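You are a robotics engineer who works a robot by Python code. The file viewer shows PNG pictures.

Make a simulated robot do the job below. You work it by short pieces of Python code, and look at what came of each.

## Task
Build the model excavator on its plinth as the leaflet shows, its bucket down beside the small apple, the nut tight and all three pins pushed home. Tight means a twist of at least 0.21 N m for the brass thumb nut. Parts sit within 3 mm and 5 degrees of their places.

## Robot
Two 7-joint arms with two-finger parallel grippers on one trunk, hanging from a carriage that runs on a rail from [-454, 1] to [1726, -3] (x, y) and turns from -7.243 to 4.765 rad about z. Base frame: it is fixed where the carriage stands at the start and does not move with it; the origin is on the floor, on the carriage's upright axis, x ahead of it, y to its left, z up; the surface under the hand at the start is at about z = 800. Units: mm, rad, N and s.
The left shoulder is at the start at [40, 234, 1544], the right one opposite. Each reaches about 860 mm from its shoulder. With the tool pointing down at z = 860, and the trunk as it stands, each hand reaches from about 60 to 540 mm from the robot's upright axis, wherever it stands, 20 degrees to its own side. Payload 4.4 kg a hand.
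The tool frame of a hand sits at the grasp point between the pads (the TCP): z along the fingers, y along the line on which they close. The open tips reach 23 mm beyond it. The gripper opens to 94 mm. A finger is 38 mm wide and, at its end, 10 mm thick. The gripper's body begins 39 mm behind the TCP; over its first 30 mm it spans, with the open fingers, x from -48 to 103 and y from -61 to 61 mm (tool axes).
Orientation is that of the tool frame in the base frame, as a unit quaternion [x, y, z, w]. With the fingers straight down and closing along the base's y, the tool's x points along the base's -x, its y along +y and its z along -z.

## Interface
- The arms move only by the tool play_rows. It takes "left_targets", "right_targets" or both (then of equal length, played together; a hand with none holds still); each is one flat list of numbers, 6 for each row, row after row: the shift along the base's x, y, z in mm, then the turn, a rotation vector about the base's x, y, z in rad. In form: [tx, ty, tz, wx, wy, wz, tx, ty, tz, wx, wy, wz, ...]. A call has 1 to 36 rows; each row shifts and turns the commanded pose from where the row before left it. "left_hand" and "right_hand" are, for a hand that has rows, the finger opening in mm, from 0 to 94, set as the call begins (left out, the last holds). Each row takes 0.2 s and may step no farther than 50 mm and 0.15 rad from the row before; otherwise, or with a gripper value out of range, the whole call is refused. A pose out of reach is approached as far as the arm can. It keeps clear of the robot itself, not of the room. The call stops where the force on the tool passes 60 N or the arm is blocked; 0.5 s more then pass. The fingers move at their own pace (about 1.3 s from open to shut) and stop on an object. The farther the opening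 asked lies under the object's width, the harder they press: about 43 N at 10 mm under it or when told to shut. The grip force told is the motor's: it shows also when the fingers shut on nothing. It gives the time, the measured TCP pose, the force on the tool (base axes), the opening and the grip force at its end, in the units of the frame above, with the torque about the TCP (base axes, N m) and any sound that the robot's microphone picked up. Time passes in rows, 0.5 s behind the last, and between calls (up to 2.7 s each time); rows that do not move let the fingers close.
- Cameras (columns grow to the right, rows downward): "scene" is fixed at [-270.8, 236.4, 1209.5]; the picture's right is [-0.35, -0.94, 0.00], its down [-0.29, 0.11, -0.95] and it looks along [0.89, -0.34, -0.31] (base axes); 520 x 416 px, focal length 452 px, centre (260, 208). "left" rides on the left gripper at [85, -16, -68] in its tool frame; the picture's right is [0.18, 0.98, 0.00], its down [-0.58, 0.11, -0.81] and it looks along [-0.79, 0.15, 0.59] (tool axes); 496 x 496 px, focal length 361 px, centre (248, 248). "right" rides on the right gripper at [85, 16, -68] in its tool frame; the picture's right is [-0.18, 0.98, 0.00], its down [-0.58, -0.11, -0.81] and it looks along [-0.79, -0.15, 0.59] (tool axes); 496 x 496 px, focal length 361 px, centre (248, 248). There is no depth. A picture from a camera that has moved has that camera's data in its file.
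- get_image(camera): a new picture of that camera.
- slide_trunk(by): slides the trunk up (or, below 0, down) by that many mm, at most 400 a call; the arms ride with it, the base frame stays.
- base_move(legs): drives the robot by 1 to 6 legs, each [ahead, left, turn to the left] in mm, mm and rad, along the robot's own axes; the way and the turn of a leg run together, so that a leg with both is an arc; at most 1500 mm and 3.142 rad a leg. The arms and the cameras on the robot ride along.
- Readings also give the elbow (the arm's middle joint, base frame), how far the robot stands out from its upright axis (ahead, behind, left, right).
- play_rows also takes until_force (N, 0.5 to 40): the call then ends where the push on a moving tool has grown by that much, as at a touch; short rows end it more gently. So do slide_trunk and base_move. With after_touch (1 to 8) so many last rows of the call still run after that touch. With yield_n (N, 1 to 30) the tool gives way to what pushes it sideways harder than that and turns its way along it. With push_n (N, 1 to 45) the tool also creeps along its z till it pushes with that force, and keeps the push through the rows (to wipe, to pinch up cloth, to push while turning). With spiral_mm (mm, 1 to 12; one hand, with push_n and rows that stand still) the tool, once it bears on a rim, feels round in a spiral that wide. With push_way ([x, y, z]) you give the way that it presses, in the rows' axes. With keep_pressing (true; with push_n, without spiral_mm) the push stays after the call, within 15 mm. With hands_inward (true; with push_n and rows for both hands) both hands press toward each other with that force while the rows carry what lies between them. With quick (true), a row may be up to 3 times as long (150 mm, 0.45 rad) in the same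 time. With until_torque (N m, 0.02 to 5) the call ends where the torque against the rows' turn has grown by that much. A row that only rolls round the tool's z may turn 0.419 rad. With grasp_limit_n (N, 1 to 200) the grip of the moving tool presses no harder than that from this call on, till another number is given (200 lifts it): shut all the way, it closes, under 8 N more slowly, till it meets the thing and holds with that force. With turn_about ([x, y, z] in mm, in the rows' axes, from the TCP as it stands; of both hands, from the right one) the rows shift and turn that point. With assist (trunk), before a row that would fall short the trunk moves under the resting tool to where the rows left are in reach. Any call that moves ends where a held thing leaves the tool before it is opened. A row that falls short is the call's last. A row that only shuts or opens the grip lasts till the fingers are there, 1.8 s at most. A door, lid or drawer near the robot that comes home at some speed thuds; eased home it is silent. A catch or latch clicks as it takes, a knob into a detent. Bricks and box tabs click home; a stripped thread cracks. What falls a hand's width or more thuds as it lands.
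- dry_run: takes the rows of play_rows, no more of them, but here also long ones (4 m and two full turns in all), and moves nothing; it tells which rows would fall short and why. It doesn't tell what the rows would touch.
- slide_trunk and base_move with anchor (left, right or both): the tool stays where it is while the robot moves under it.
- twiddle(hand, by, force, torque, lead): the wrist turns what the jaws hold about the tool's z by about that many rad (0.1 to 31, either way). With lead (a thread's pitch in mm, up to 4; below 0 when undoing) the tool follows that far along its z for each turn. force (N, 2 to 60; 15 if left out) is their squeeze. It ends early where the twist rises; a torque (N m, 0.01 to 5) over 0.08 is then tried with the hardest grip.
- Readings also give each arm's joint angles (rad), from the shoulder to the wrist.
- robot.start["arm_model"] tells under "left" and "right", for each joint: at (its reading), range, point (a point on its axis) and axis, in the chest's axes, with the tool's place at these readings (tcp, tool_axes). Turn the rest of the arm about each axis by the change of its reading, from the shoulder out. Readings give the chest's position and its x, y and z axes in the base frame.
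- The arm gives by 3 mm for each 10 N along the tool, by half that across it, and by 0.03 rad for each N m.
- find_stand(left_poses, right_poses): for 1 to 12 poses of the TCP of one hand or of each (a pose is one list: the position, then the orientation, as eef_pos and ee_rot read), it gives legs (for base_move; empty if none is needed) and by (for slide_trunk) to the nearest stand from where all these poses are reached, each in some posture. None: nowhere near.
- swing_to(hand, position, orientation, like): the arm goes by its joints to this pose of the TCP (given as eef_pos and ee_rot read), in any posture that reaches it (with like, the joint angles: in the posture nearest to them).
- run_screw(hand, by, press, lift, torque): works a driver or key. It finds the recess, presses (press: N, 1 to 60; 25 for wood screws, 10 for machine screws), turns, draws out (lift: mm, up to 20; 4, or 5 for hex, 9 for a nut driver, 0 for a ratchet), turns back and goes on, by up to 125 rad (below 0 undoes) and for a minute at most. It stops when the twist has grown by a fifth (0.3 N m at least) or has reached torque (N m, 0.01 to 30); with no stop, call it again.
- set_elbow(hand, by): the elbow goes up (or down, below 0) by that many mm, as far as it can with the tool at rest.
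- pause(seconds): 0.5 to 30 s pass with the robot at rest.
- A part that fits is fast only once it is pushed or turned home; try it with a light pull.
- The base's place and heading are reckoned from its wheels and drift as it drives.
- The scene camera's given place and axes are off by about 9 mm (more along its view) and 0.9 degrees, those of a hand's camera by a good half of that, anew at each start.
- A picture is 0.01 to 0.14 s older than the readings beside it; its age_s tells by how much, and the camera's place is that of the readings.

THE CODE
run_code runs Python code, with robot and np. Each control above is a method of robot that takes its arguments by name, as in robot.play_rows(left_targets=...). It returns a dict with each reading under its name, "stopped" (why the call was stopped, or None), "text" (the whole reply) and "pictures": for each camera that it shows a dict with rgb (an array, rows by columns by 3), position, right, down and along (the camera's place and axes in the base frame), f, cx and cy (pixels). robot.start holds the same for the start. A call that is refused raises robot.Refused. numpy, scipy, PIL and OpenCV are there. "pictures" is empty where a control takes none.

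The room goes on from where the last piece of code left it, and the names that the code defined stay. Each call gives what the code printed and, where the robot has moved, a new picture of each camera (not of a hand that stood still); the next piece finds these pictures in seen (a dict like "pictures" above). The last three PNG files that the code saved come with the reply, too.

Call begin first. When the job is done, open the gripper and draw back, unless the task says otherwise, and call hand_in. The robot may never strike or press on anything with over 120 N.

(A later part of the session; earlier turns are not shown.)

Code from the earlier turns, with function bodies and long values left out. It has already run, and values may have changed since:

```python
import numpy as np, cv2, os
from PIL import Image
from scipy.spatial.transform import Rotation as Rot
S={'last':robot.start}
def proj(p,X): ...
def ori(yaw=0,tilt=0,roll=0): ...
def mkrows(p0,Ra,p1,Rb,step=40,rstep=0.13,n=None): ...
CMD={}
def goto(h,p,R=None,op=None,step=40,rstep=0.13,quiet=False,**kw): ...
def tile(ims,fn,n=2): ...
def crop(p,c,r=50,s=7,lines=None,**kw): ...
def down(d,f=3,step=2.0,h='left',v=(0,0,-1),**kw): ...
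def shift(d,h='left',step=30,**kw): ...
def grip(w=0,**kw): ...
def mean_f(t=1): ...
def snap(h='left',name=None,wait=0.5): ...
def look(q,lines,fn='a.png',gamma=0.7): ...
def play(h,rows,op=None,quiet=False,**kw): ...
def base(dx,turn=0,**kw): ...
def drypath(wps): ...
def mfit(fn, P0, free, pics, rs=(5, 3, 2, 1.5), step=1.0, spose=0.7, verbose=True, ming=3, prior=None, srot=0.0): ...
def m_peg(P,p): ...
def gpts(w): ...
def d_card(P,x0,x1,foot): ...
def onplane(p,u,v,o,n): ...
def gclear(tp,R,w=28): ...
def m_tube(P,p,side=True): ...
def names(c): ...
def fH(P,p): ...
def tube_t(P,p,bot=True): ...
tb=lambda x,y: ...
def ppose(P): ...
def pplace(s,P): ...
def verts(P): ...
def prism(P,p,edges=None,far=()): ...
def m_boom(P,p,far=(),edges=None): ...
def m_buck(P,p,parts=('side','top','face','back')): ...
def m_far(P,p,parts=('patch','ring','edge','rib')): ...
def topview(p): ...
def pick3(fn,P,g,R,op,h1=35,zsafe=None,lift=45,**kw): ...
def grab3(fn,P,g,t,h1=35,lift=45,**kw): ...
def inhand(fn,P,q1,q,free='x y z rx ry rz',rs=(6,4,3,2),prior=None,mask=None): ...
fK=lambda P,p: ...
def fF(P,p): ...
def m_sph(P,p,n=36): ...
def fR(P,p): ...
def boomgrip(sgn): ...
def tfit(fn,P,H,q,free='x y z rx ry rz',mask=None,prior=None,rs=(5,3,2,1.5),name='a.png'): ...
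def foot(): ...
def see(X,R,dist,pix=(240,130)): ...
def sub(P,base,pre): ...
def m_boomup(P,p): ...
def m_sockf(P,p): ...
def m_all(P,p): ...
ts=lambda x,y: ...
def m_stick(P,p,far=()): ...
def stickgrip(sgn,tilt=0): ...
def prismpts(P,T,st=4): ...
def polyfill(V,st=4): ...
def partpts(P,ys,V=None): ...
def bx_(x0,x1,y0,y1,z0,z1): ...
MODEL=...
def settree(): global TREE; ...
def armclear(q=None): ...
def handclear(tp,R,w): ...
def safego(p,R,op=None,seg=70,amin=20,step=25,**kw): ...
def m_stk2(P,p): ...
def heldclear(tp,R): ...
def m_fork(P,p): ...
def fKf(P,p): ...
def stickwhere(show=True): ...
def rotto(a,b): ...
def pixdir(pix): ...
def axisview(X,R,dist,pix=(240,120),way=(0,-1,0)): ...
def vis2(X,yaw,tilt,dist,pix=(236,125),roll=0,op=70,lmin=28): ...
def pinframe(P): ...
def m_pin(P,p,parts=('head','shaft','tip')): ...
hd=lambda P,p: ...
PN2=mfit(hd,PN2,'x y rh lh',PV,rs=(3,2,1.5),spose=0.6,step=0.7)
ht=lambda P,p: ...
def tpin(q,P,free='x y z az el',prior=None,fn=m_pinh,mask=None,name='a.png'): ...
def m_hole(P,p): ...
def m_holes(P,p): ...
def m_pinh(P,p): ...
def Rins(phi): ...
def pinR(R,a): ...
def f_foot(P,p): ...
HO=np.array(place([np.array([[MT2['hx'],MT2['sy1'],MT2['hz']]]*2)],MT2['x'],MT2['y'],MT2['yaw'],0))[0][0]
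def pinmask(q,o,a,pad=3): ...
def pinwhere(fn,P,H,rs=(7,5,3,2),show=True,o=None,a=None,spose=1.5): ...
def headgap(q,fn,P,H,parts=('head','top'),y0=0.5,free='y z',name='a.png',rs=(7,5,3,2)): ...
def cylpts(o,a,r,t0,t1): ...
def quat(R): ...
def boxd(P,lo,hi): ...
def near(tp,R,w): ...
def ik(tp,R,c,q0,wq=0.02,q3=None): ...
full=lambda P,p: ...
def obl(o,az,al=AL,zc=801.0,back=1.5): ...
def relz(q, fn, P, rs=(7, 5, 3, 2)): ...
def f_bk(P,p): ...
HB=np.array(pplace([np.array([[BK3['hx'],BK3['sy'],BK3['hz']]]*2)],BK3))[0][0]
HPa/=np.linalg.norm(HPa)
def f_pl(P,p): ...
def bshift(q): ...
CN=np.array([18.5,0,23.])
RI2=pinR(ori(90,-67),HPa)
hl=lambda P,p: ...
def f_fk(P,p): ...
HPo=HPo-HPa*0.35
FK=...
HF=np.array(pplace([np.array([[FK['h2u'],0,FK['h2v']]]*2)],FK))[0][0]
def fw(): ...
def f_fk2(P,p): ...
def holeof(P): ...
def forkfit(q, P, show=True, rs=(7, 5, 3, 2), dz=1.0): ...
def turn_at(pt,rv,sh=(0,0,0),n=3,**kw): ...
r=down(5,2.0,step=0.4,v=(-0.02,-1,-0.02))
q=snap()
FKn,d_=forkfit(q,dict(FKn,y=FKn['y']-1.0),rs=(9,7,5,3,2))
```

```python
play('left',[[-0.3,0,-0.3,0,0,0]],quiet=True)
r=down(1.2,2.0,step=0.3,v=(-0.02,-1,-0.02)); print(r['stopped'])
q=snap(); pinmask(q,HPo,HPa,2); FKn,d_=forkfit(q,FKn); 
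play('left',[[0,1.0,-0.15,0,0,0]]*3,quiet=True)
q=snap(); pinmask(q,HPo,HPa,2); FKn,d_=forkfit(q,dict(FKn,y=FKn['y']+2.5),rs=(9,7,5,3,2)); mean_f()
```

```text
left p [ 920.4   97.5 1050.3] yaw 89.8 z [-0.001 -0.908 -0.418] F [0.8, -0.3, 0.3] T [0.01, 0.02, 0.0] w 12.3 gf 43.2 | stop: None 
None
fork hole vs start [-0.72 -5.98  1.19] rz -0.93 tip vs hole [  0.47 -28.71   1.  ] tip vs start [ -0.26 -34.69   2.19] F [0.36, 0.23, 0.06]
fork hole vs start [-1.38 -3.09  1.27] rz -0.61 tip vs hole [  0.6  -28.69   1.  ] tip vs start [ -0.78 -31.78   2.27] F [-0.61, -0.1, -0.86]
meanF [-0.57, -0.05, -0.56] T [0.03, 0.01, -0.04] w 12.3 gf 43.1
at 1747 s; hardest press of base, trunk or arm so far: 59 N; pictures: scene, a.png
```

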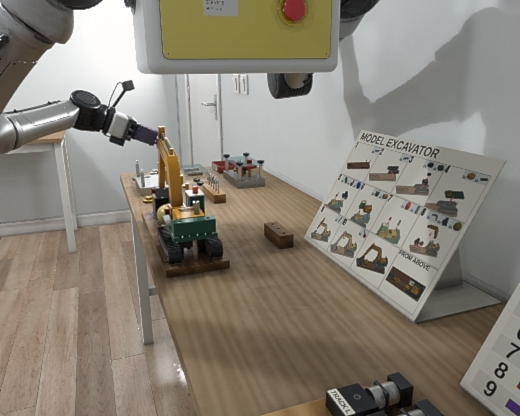

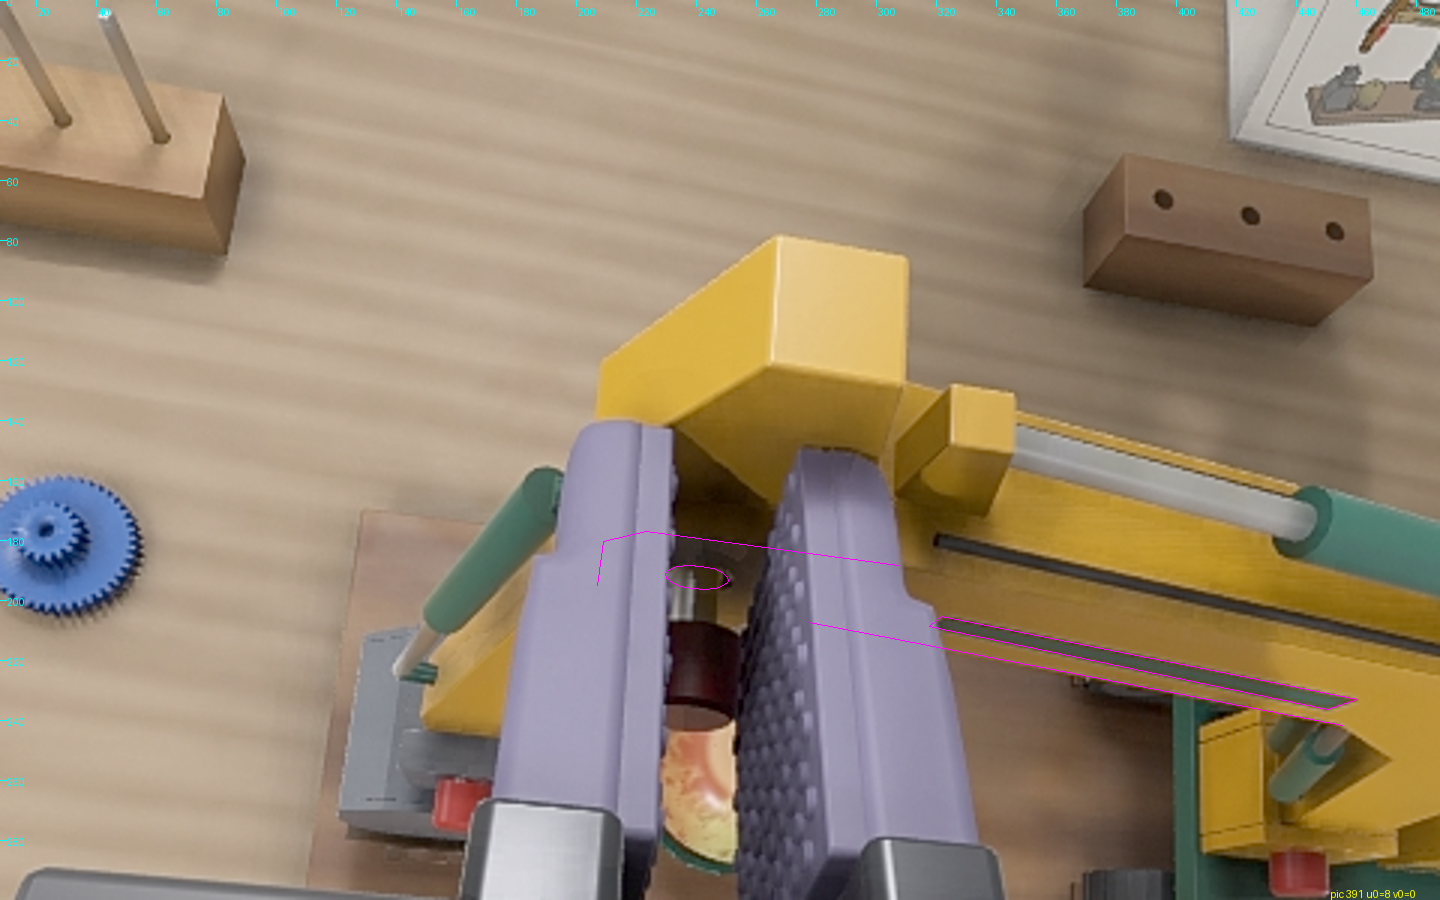

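```python
play('left',[[0,1.0,-0.2,0,0,0]],quiet=True)
grip(20); shift([0,32,0],step=4,quiet=True)
q=snap()
def forkgap(q,P,y0,parts=('head','top'),rs=(9,7,5,3,2),name='a.png'):
    P=dict(P); P['z']+=HF[2]+1.2-holeof(P)[2]
    qq=dict(q); H=holeof(P); M=np.zeros((496,496),np.uint8); A=np.linspace(0,6.28,16)[:,None]; C=np.cos(A)*[1,0,0]+np.sin(A)*[0,0,1]
    cv2.fillConvexPoly(M,cv2.convexHull(proj(q,np.r_[H+[0,-2,0]+7.5*C,H+[0,13+y0,0]+7.5*C]).astype(np.int32)),1); qq['mask']=q['mask']|M
    Q=mfit(f_fk2,P,'x y rz',[qq],spose=0,rs=rs,step=0.7,verbose=False,prior=dict(rz=(-0.7,0.7))); H=holeof(Q)
    f=lambda P_,p:m_pin(P_,p,parts)
    PF=mfit(f,dict(PN2,x=H[0],y=H[1]+y0,z=H[2]+0.8,az=-90,el=0),'x y',[q],spose=0,rs=(7,5,3,2),step=0.7,verbose=False); g=np.array([PF['x'],PF['y'],PF['z']])-H
    print('fork vs start',(H-HF).round(2),'rz %.2f'%Q['rz'],'head rel hole',g.round(2),'F',S['last']['left_mean force'])
    im=crop(q,H,60,6,lines=list(f_fk2(Q,q))+f(PF,q),ry=60,gamma=0.7); tile([im,crop(q,H,60,6,ry=60,gamma=0.7)],name,2); return Q,H,g
FKn,H_,g=forkgap(q,dict(FKn,y=FKn['y']+1),9)
```

```text
left p [ 921.8  102.1 1048.4] yaw 89.7 z [-0.003 -0.909 -0.416] F [-0.4, -0.6, 0.5] T [-0.03, -0.02, -0.02] w 20.4 gf 0.1 | stop: None 
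fork vs start [-0.92 -1.61  1.2 ] rz -0.45 head rel hole [0.51 8.89 0.8 ] F [0.09, 0.07, -0.15]
at 1751 s; hardest press of base, trunk or arm so far: 59 N; pictures: scene, left, a.png
```

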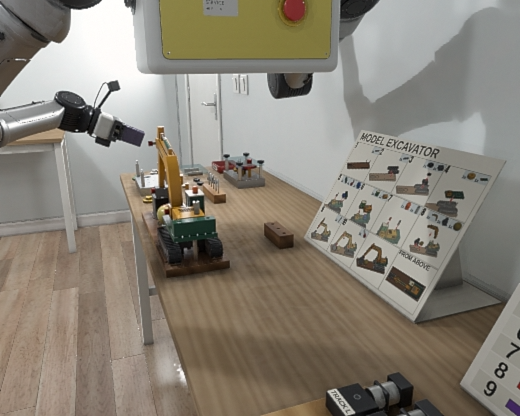

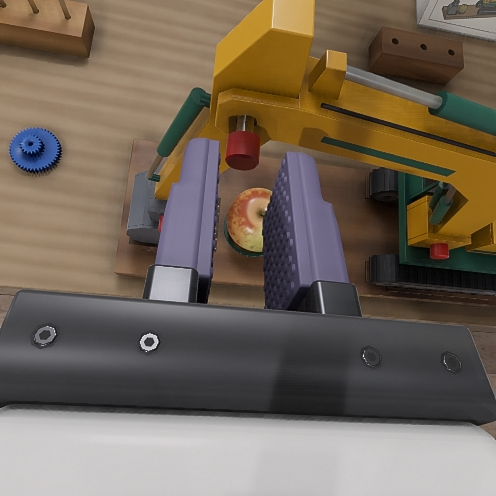

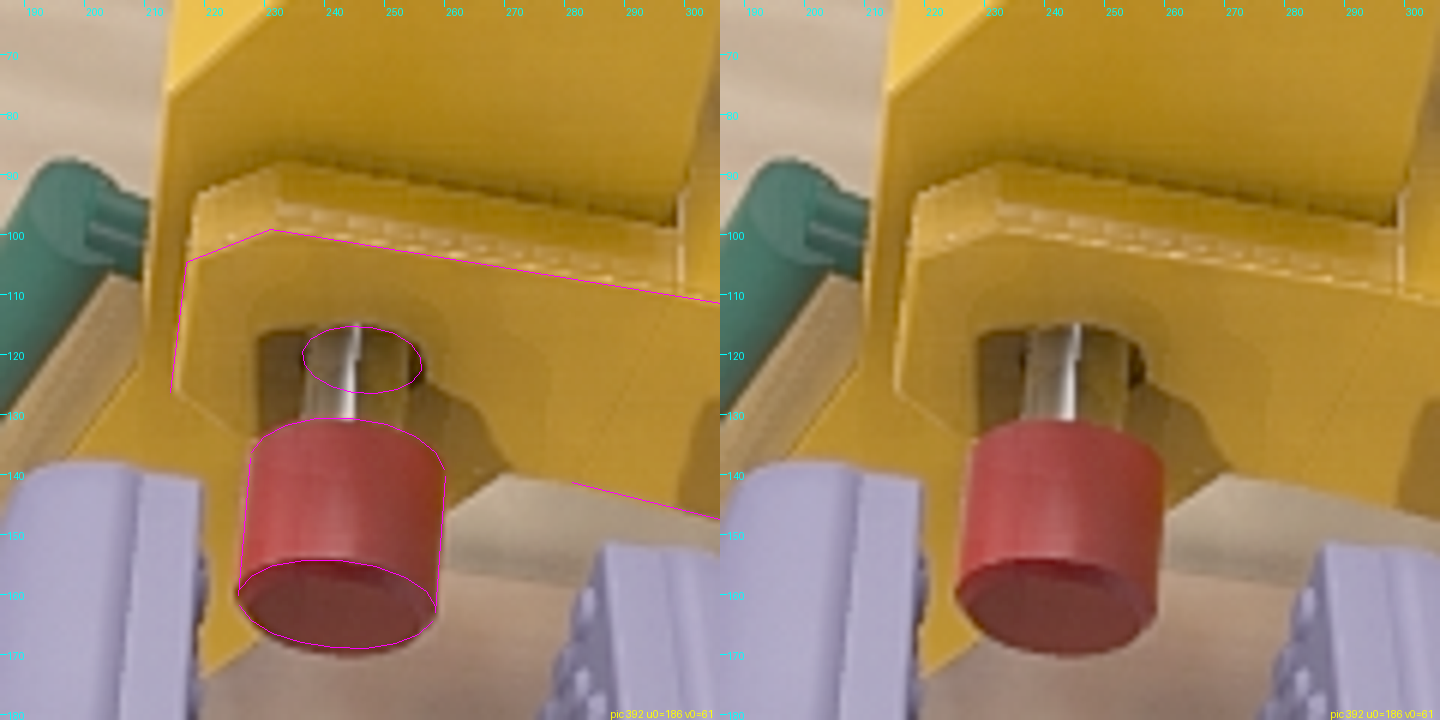

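```python
grip(0,quiet=True)
hc=H_+g
tp=np.array([hc[0],hc[1]+10.4+5,hc[2]+0.5])-RI2@CN; print(tp,CMD['left'][0])
goto('left',[tp[0],max(tp[1],CMD['left'][0][1])+3,CMD['left'][0][2]],RI2,step=6,quiet=True)
goto('left',[tp[0],CMD['left'][0][1],tp[2]],RI2,step=6,quiet=True,until_force=1.5)
goto('left',tp,RI2,step=3,quiet=True,until_force=1.5)
q=snap(); FKn,H_,g=forkgap(q,FKn,g[1],('under',),name='b.png'); print('corner',q['TP']+q['TR']@CN-H_)
r=down(13,1.8,step=0.5,v=(-0.01,-1,0)); print(r['stopped'])
q=snap(); cn=q['TP']+q['TR']@CN
FKn,H_,g=forkgap(q,dict(FKn,y=FKn['y']-3.5),max(cn[1]-10.4-(H_[1]-3.5),0),('under',)); print('corner',cn-H_)
```

```text
[ 921.371  131.243 1020.015] [ 920.426  134.512 1048.288]
fork vs start [-1.   -0.28  1.2 ] rz -0.55 head rel hole [0.77 8.66 0.8 ] F [0.07, 0.13, 0.0]
corner [ 1.334 22.808  2.64 ]
left p [ 922.5  118.8 1019.7] yaw 89.8 z [-0.002 -0.921 -0.389] F [-0.1, 0.2, 0.8] T [-0.02, 0.01, 0.01] w 0.3 gf 29.6 | stop: None 
None
fork vs start [-1.09 -3.32  1.2 ] rz -1.07 head rel hole [-0.64  2.23  0.8 ] F [-0.45, 0.37, -0.12]
corner [ 1.084 12.801  0.819]
at 1762 s; hardest press of base, trunk or arm so far: 59 N; pictures: scene, left, b.png, a.png
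```

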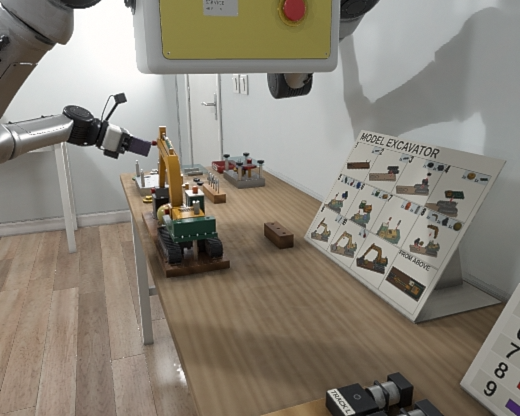

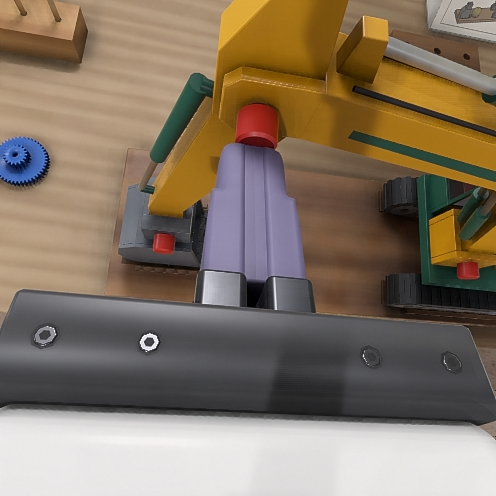

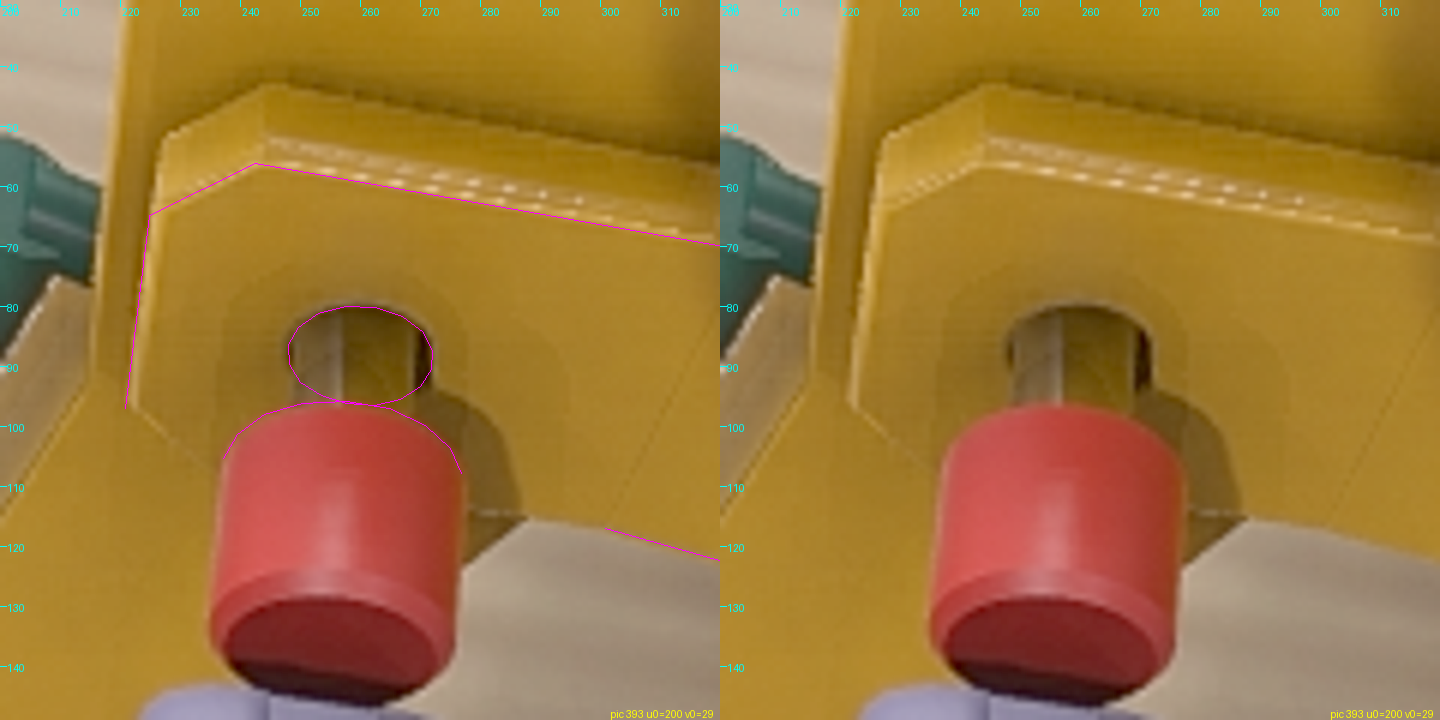

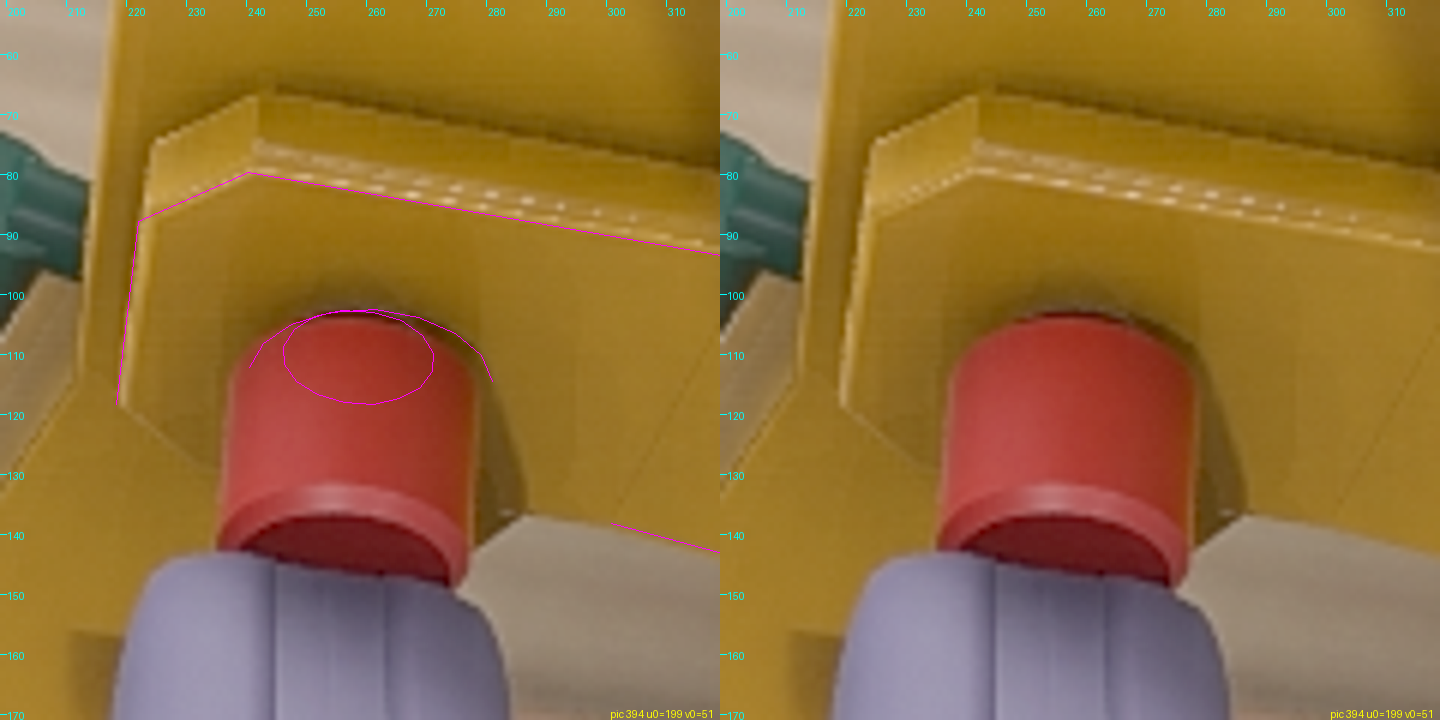

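```python
for k in range(4):
    r=down(2.0 if k==0 else 1.0,1.5,step=0.33,v=(-0.01,-1,0),quiet=True)
    q=snap(); cn=q['TP']+q['TR']@CN; g0=g
    FKn,H_,g=forkgap(q,dict(FKn,y=FKn['y']-0.3),0.3,('under',),rs=(7,5,3,2)); print('corner',(cn-H_).round(2),r['stopped'])
    if r['stopped'] or (g[1]<0.5 and g0[1]-g[1]<0.15): break
```

```text
fork vs start [-1.73 -4.96  1.2 ] rz -1.09 head rel hole [-0.02  1.86  0.8 ] F [0.19, 0.32, 0.15]
corner [ 0.85 13.07  3.37] None
fork vs start [-1.62 -4.56  1.2 ] rz -1.08 head rel hole [0.26 0.96 0.8 ] F [-0.24, 0.18, -0.15]
corner [ 1.37 11.72  2.86] None
fork vs start [-1.22 -4.77  1.2 ] rz -1.03 head rel hole [0.07 0.09 0.8 ] F [0.23, 0.19, -0.21]
corner [ 1.01 10.77  2.88] None
fork vs start [-1.55 -6.33  1.2 ] rz -1.37 head rel hole [0.1 0.1 0.8] F [0.28, -0.11, -0.25]
corner [ 1.6  10.89  1.76] None
at 1768 s; hardest press of base, trunk or arm so far: 59 N; pictures: scene, left, a.png
```

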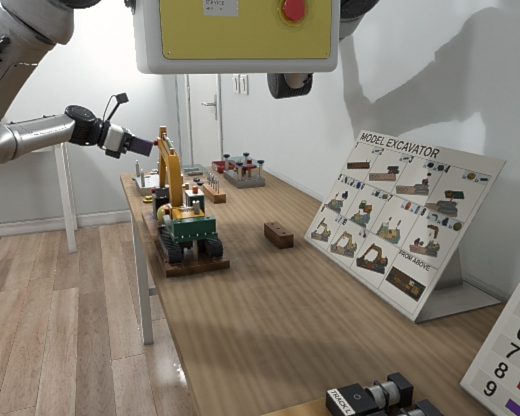

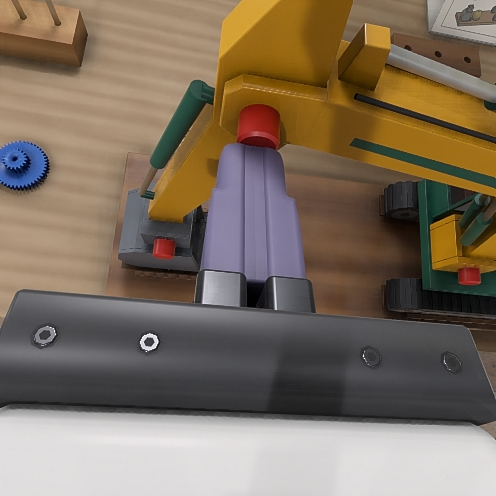

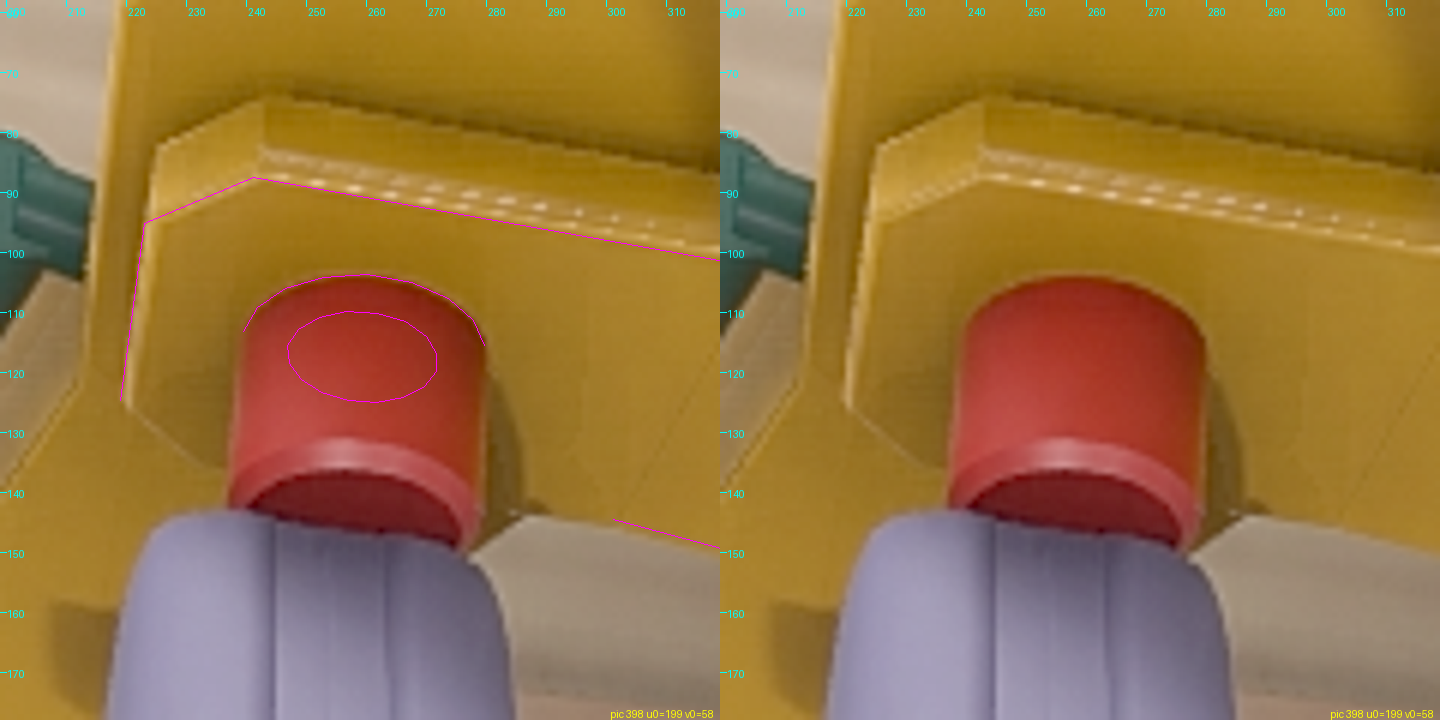

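```python
play('left',[[0,1.0,0,0,0,0]]*9,quiet=True); shift([0,12,0],step=4,quiet=True); grip(50,quiet=True); shift([0,0,24],step=6,quiet=True)
q=snap(wait=1.0); FKn,H_,g=forkgap(q,dict(FKn,y=FK['y']-0.5,rz=-0.8),0.1,rs=(12,9,7,5,3,2))
MODEL.append(cylpts(HF+[-1,0,2],(0,1,0),6.5,-38,10.6)); settree()
look(q,f_fk2(FKn,q),'b.png')
```

```text
fork vs start [-0.75 -1.35  1.2 ] rz -0.36 head rel hole [0.02 0.04 0.8 ] F [-0.09, -0.07, 0.08]
at 1774 s; hardest press of base, trunk or arm so far: 59 N; pictures: scene, left, a.png, b.png
```

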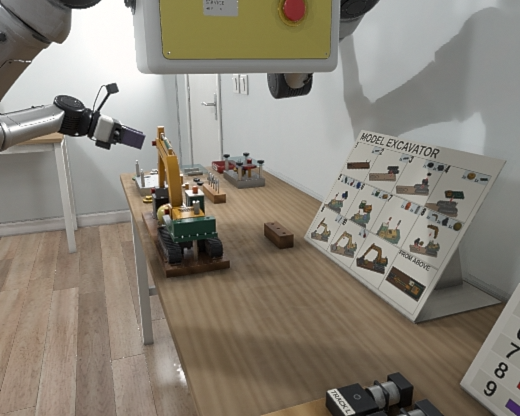

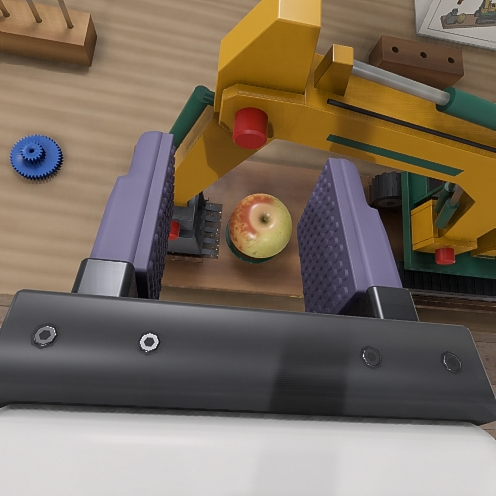

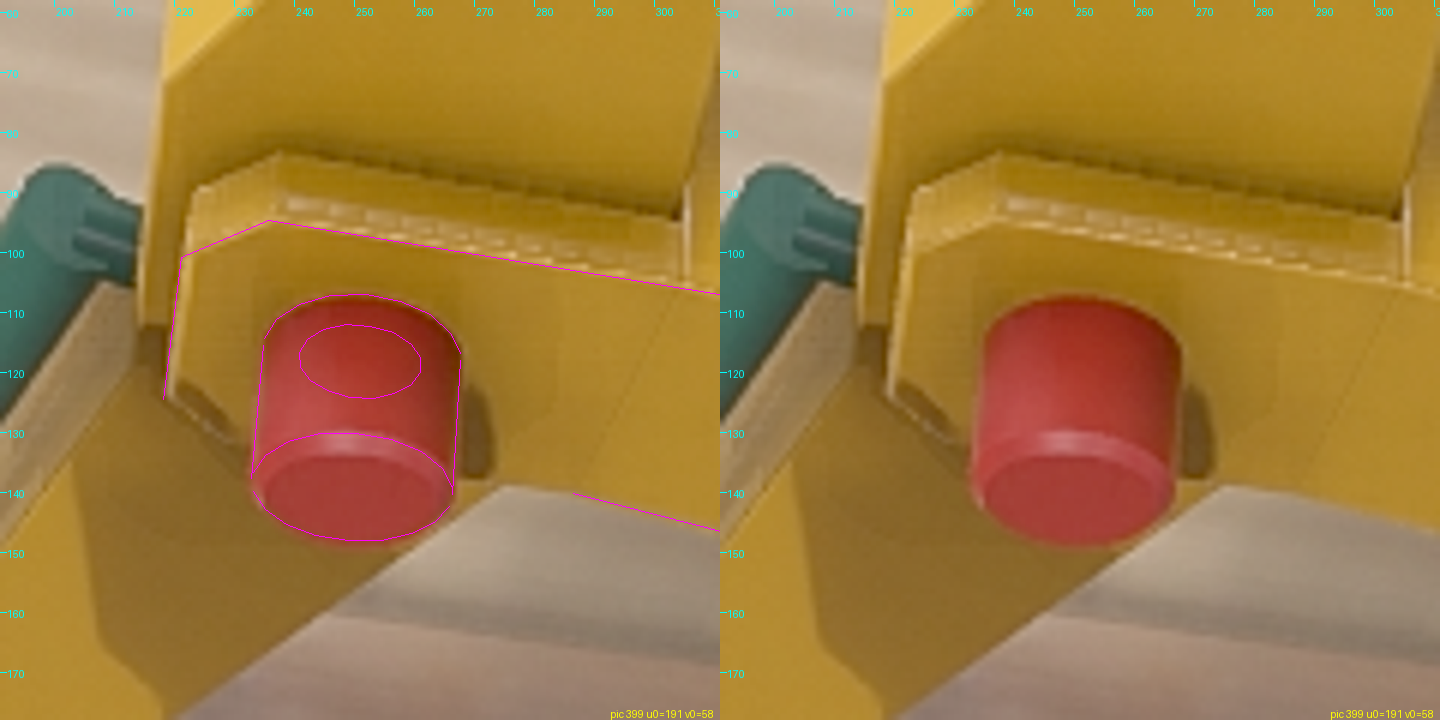

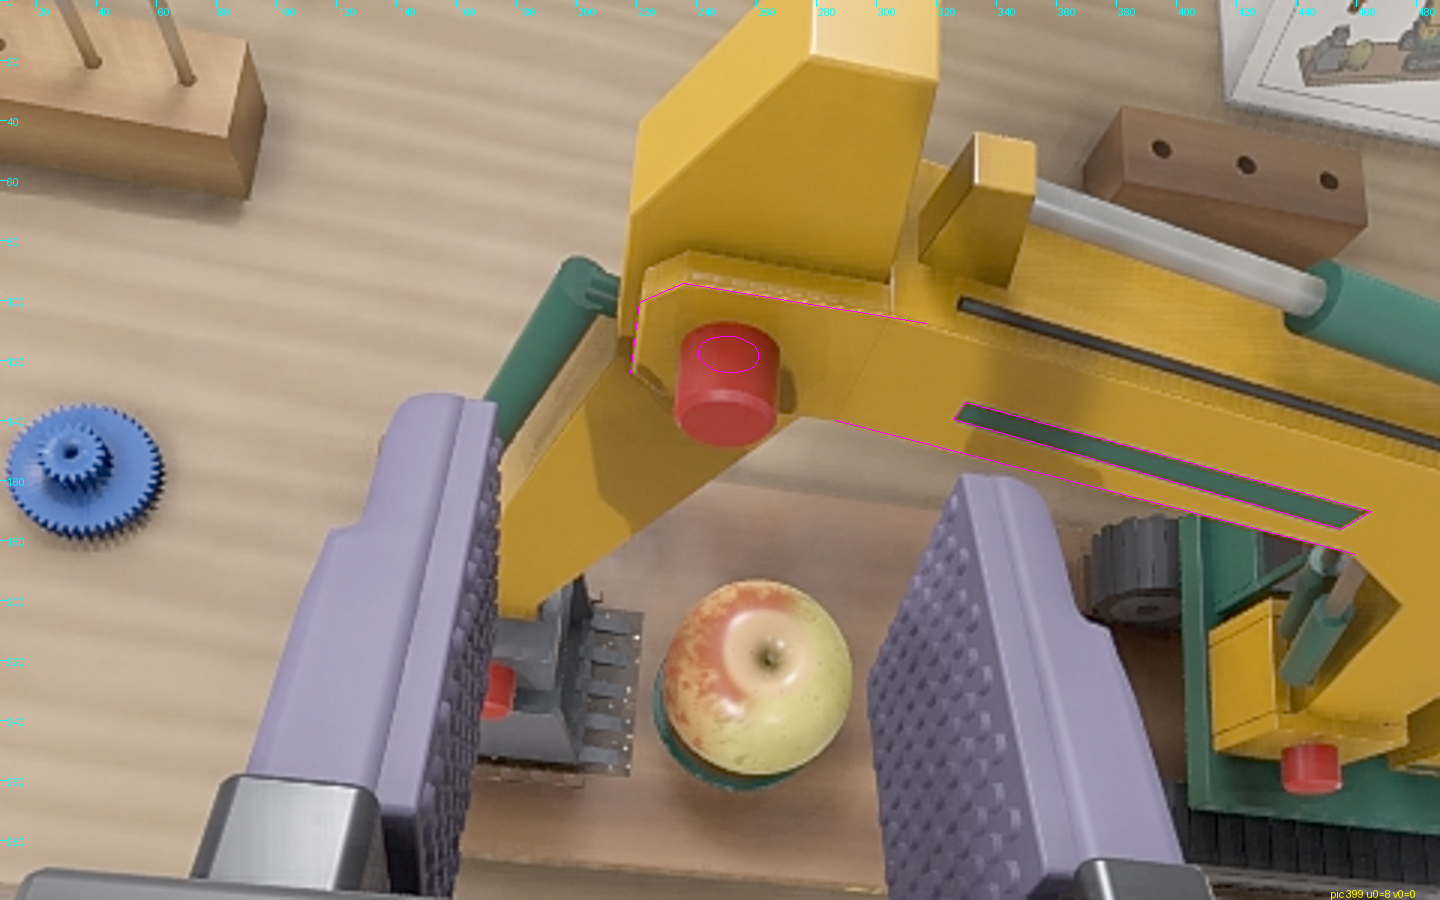

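```python
VW=[]
for X,dist in((HF+[0,1,0],185),(HB+[0,1.5,0],235),(HO+[0,1.5,0],235)):
    tp,Rn=axisview(X,ori(90,-35),dist,pix=(240,95),way=(0,0,-1)); print(tp.round(),Rn[:,2].round(2),handclear(tp,Rn,50)); VW.append((X,tp,Rn))
wps=[(np.array([925,170,1090.]),VW[0][2]),(VW[0][1],VW[0][2]),(VW[0][1]+[20,40,0],VW[1][2]),(VW[1][1]+[0,30,0],VW[1][2]),(VW[1][1],VW[1][2]),(VW[1][1]+[0,50,0],VW[2][2]),(VW[2][1]+[0,50,0],VW[2][2]),(VW[2][1],VW[2][2])]
drypath(wps)
```

```text
[ 915.  122. 1102.] [ 0.06 -0.5  -0.86] (np.float64(33.0), np.float64(90.3))
[ 950.  128. 1019.] [ 0.06 -0.5  -0.86] (np.float64(17.6), np.float64(34.7))
[ 728.  127. 1024.] [ 0.06 -0.5  -0.86] (np.float64(20.3), np.float64(66.2))
14 rows: left hand would fall short: row 13, 14 (row 13: joint 4 at its end (1 is at the shoulder); short by 6.0 mm and 0.0 rad; the last pose is in reach with the trunk moved by 50.0 mm; with assist the robot looks for a place from which the rows are in reach)
at 1774 s; hardest press of base, trunk or arm so far: 59 N; pictures: scene
```

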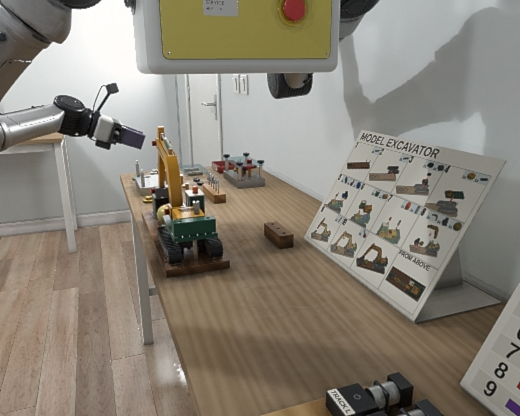

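```python
VW=[]
for X,dist in((HF+[0,0,0],185),(HB+[0,2.5,0],235),(HO+[0,2.5,0],235)):
    tp,Rn=axisview(X,ori(90,-25),dist,pix=(245,50),way=(0,0,-1)); print(tp.round(),Rn[:,2].round(2),handclear(tp,Rn,30)); VW.append((X,tp,Rn))
wps=[(np.array([925,175,1090.]),VW[0][2]),(VW[0][1],VW[0][2]),(VW[0][1]+[25,40,0],VW[1][2]),(VW[1][1]+[0,30,0],VW[1][2]),(VW[1][1],VW[1][2])]
if drypath(wps):
    safego(*wps[0],op=30); safego(*wps[1]); v0=snap()
    for w in wps[2:]: safego(*w)
    v1=snap()
    tile([crop(v0,HF+[0,-8,0],60,6,ry=50,gamma=0.7),crop(v1,HB+[0,-8,0],60,6,ry=50,gamma=0.7)],'a.png',2)
    Image.fromarray(v0['rgb']).resize((992,992),Image.LANCZOS).save('b.png')
```

```text
[ 914.  132. 1106.] [ 0.06 -0.41 -0.91] (np.float64(39.4), np.float64(96.7))
[ 950.  139. 1023.] [ 0.06 -0.41 -0.91] (np.float64(27.7), np.float64(36.5))
[ 727.  139. 1029.] [ 0.06 -0.41 -0.91] (np.float64(34.6), np.float64(74.5))
8 rows: every row is in reach
at [ 925.  175. 1090.] hand 29.9 arm [345, 190] q [0.754, 0.852, -0.911, 2.082, 1.279, -1.398, 2.564]
at [ 914.  132. 1106.] hand 39.3 arm [328, 175] q [0.794, 0.759, -0.937, 2.138, 1.234, -1.463, 2.697]
at [ 939.  172. 1106.] hand 42.3 arm [341, 200] q [0.796, 0.824, -0.894, 2.053, 1.311, -1.438, 2.559]
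at [ 950.  169. 1023.] hand 47.9 arm [330, 146] q [0.7, 0.784, -0.965, 1.913, 1.203, -1.3, 2.449]
at [ 950.  139. 1023.] hand 27.7 arm [314, 119] q [0.712, 0.714, -0.986, 1.908, 1.155, -1.321, 2.505]
at 1782 s; hardest press of base, trunk or arm so far: 59 N; pictures: scene, left, a.png, b.png
```

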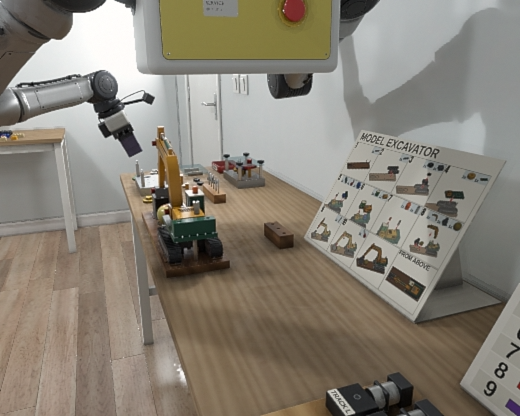

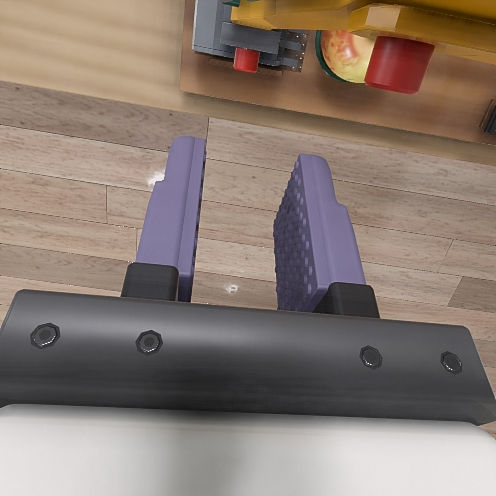

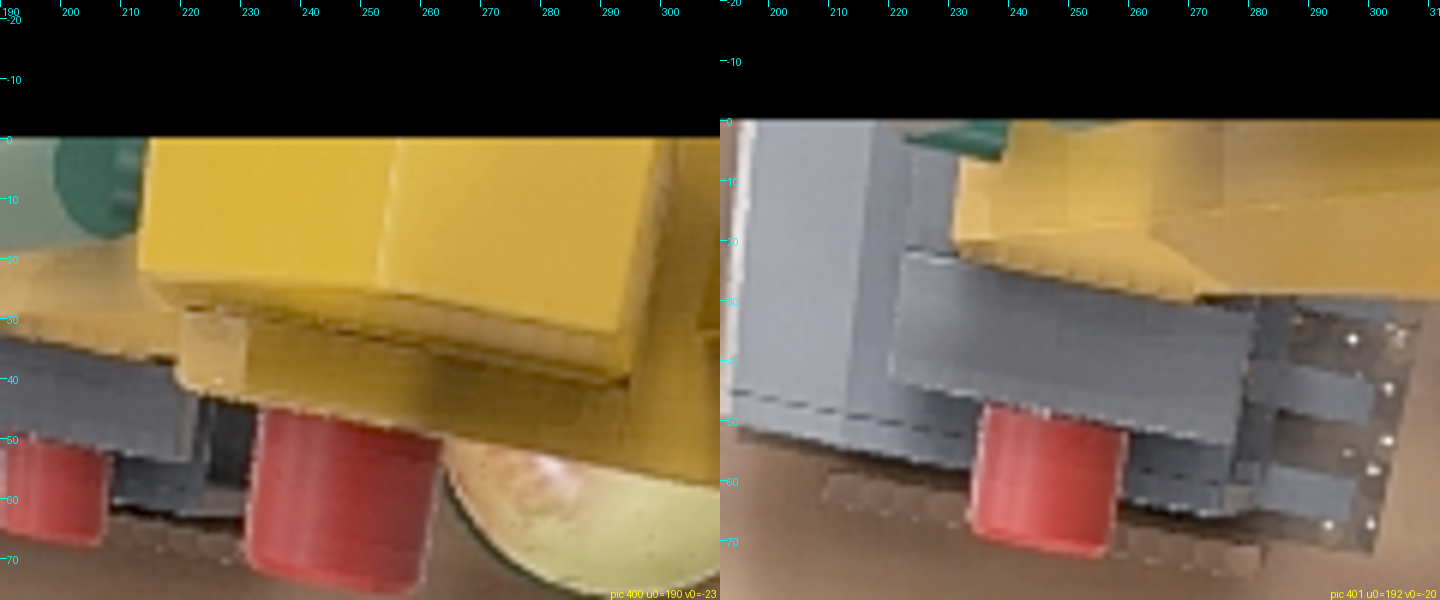

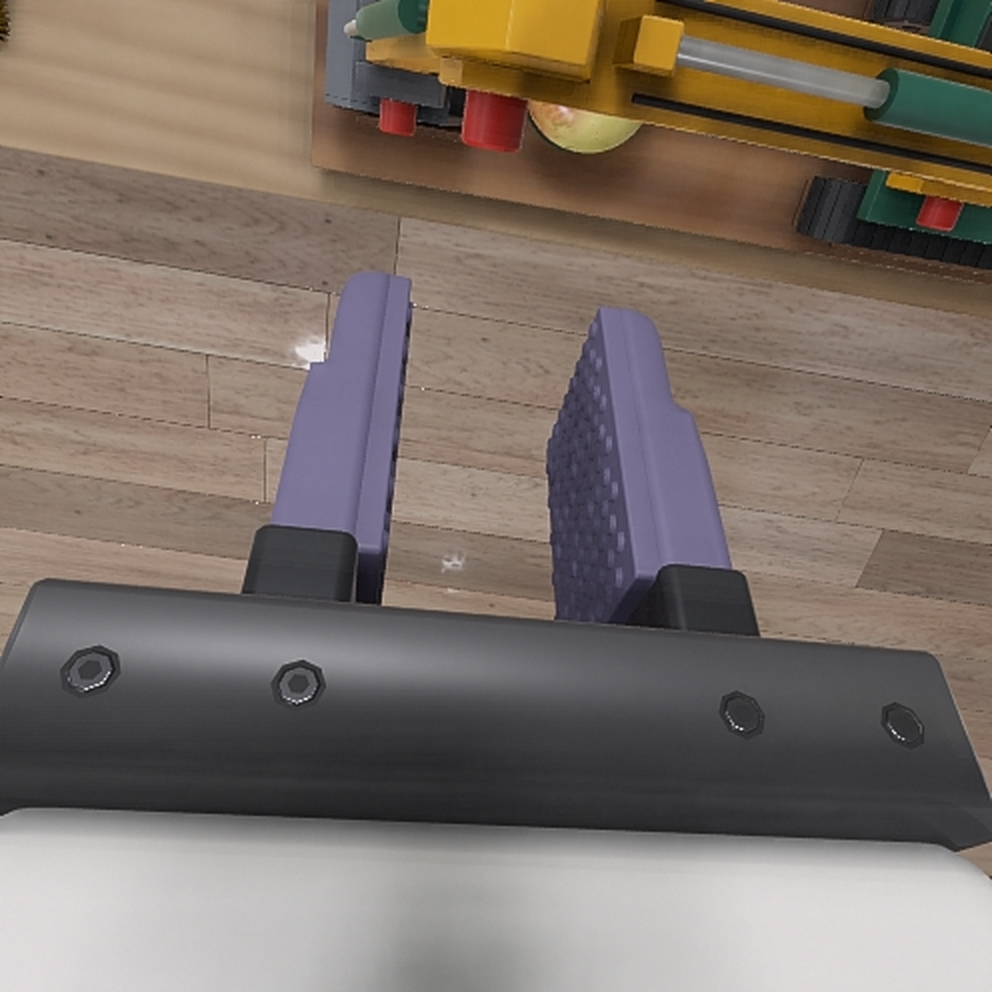

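```python
safego([950,190,1060],VW[1][2])
base(-150)
wps=[(VW[2][1]+[0,45,15],VW[2][2]),(VW[2][1],VW[2][2])]
if drypath(wps):
    for w in wps: safego(*w)
    v2=snap(); print(v2['position'])
    tile([crop(v2,HO+[0,2,0],40,9,ry=35,gamma=0.7),crop(v1,HB+[0,2,0],40,9,ry=35,gamma=0.7)],'a.png',2)
```

```text
at [ 950.  190. 1060.] hand 30.9 arm [342, 182] q [0.728, 0.84, -0.913, 1.965, 1.274, -1.353, 2.449]
left p [ 800.   191.  1060.5] yaw 89.9 z [ 0.072 -0.411 -0.909] F [0.3, 0.1, -0.1] T [-0.01, 0.0, 0.0] w 29.5 gf 0.0 | stop: None 
left q [0.726, 0.84, -0.913, 1.965, 1.274, -1.353, 2.45] elbow [564.0, 495.9, 1171.1] out [697.0, 94.0, 579.0, 319.0] base [337.6, 3.6, -0.001] chest [333.0, -1.8, 1357.6]
['hardest press of base, trunk or arm so far: 59 N']
3 rows: every row is in reach
at [ 727.  184. 1044.] hand 80.7 arm [406, 198] q [0.599, 0.922, -0.927, 2.176, 1.18, -1.306, 2.578]
at [ 727.  139. 1029.] hand 34.6 arm [374, 157] q [0.606, 0.796, -0.976, 2.149, 1.079, -1.342, 2.649]
[ 734.477   86.061 1132.731]
at 1788 s; hardest press of base, trunk or arm so far: 59 N; pictures: scene, right, left, a.png
```

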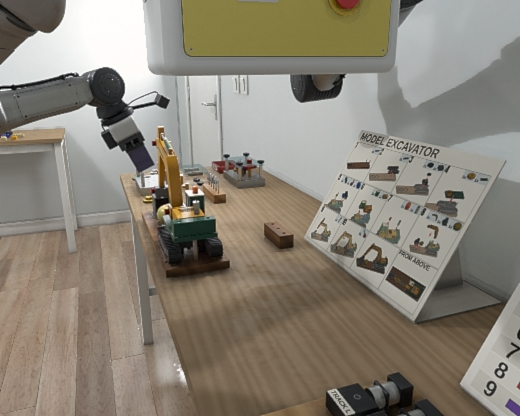

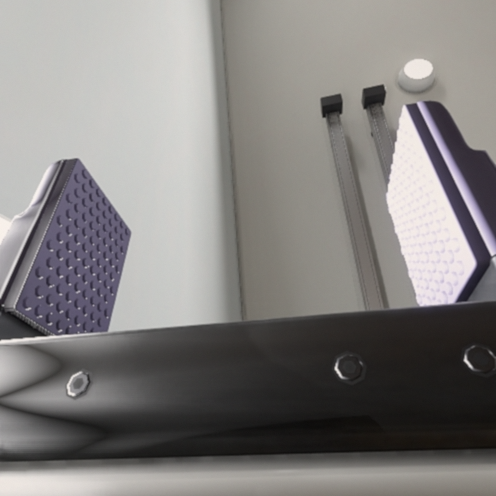

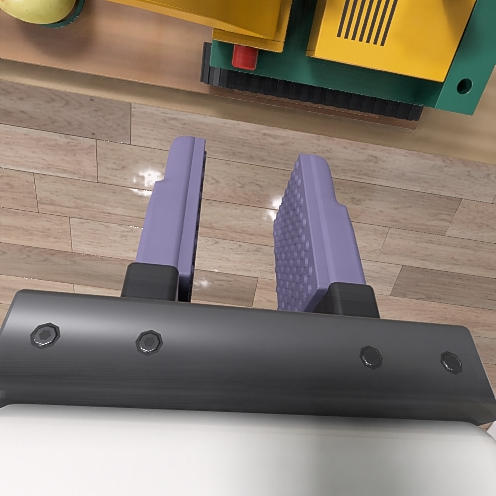

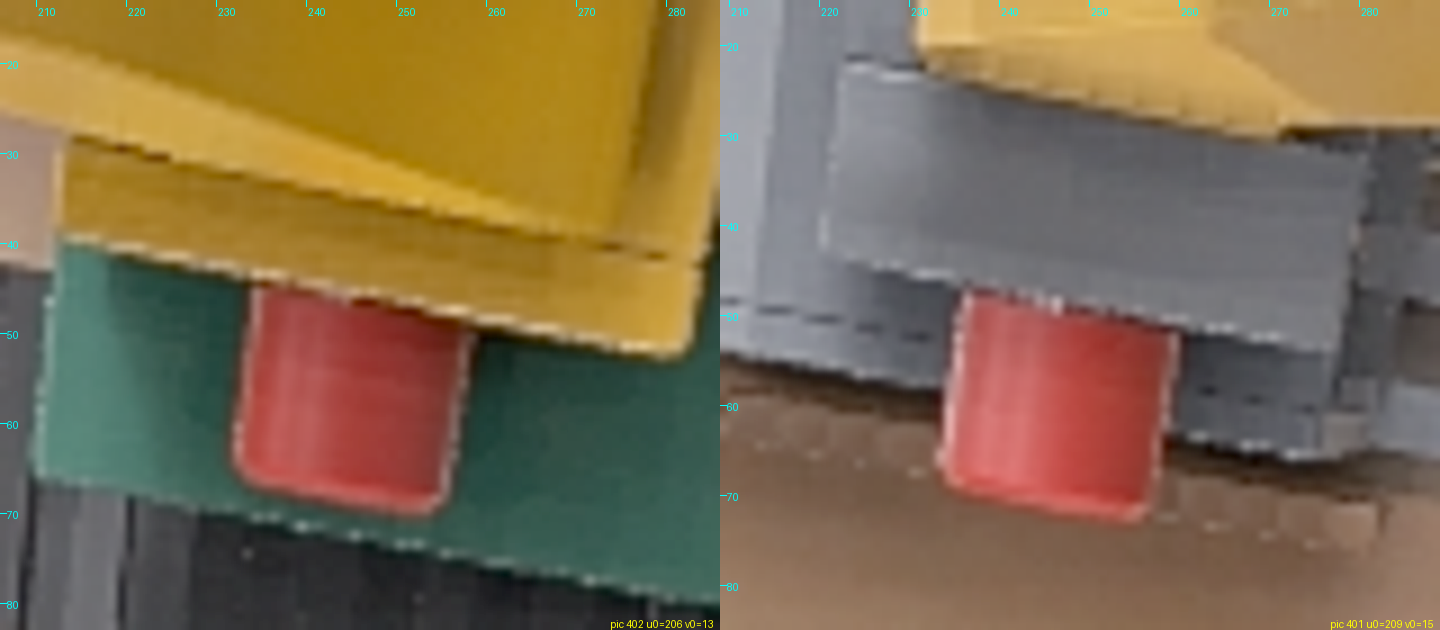

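```python
safego([740,185,1080],VW[2][2])
TV=[]
wps=[]
for X in((720,60,821),(820,66,821),(920,66,821)):
    tp,Rn=axisview(np.array(X,float),ori(90,-25),420,pix=(245,75),way=(0,0,-1)); print(tp.round(),handclear(tp,Rn,94)); wps.append((tp,Rn))
if drypath([(np.array([740,185,1140.]),wps[0][1])]+wps):
    safego([740,185,1140.],wps[0][1],op=94)
    for w in wps: safego(*w); TV.append(snap())
    tile([crop(p,(248,80),248,3,ry=80,gamma=0.75,tick=20) for p in TV],'a.png',1)
```

```text
at [ 740.  185. 1080.] hand 39.8 arm [406, 219] q [0.661, 0.911, -0.881, 2.185, 1.25, -1.381, 2.594]
[ 713.  106. 1134.] (np.float64(84.9), np.float64(146.4))
[ 813.  112. 1134.] (np.float64(65.9), np.float64(123.1))
[ 913.  112. 1134.] (np.float64(62.3), np.float64(113.0))
7 rows: every row is in reach
at [ 740.  185. 1140.] hand 94.9 arm [418, 268] q [0.742, 0.939, -0.815, 2.238, 1.391, -1.414, 2.639]
at [ 713.  106. 1134.] hand 84.9 arm [372, 230] q [0.775, 0.737, -0.916, 2.309, 1.225, -1.492, 2.868]
at [ 813.  112. 1134.] hand 66.0 arm [355, 211] q [0.873, 0.653, -0.895, 1.972, 1.299, -1.487, 2.63]
at [ 913.  112. 1134.] hand 55.0 arm [313, 187] q [1.002, 0.52, -0.915, 1.58, 1.333, -1.482, 2.405]
at 1798 s; hardest press of base, trunk or arm so far: 59 N; pictures: scene, left, a.png
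```

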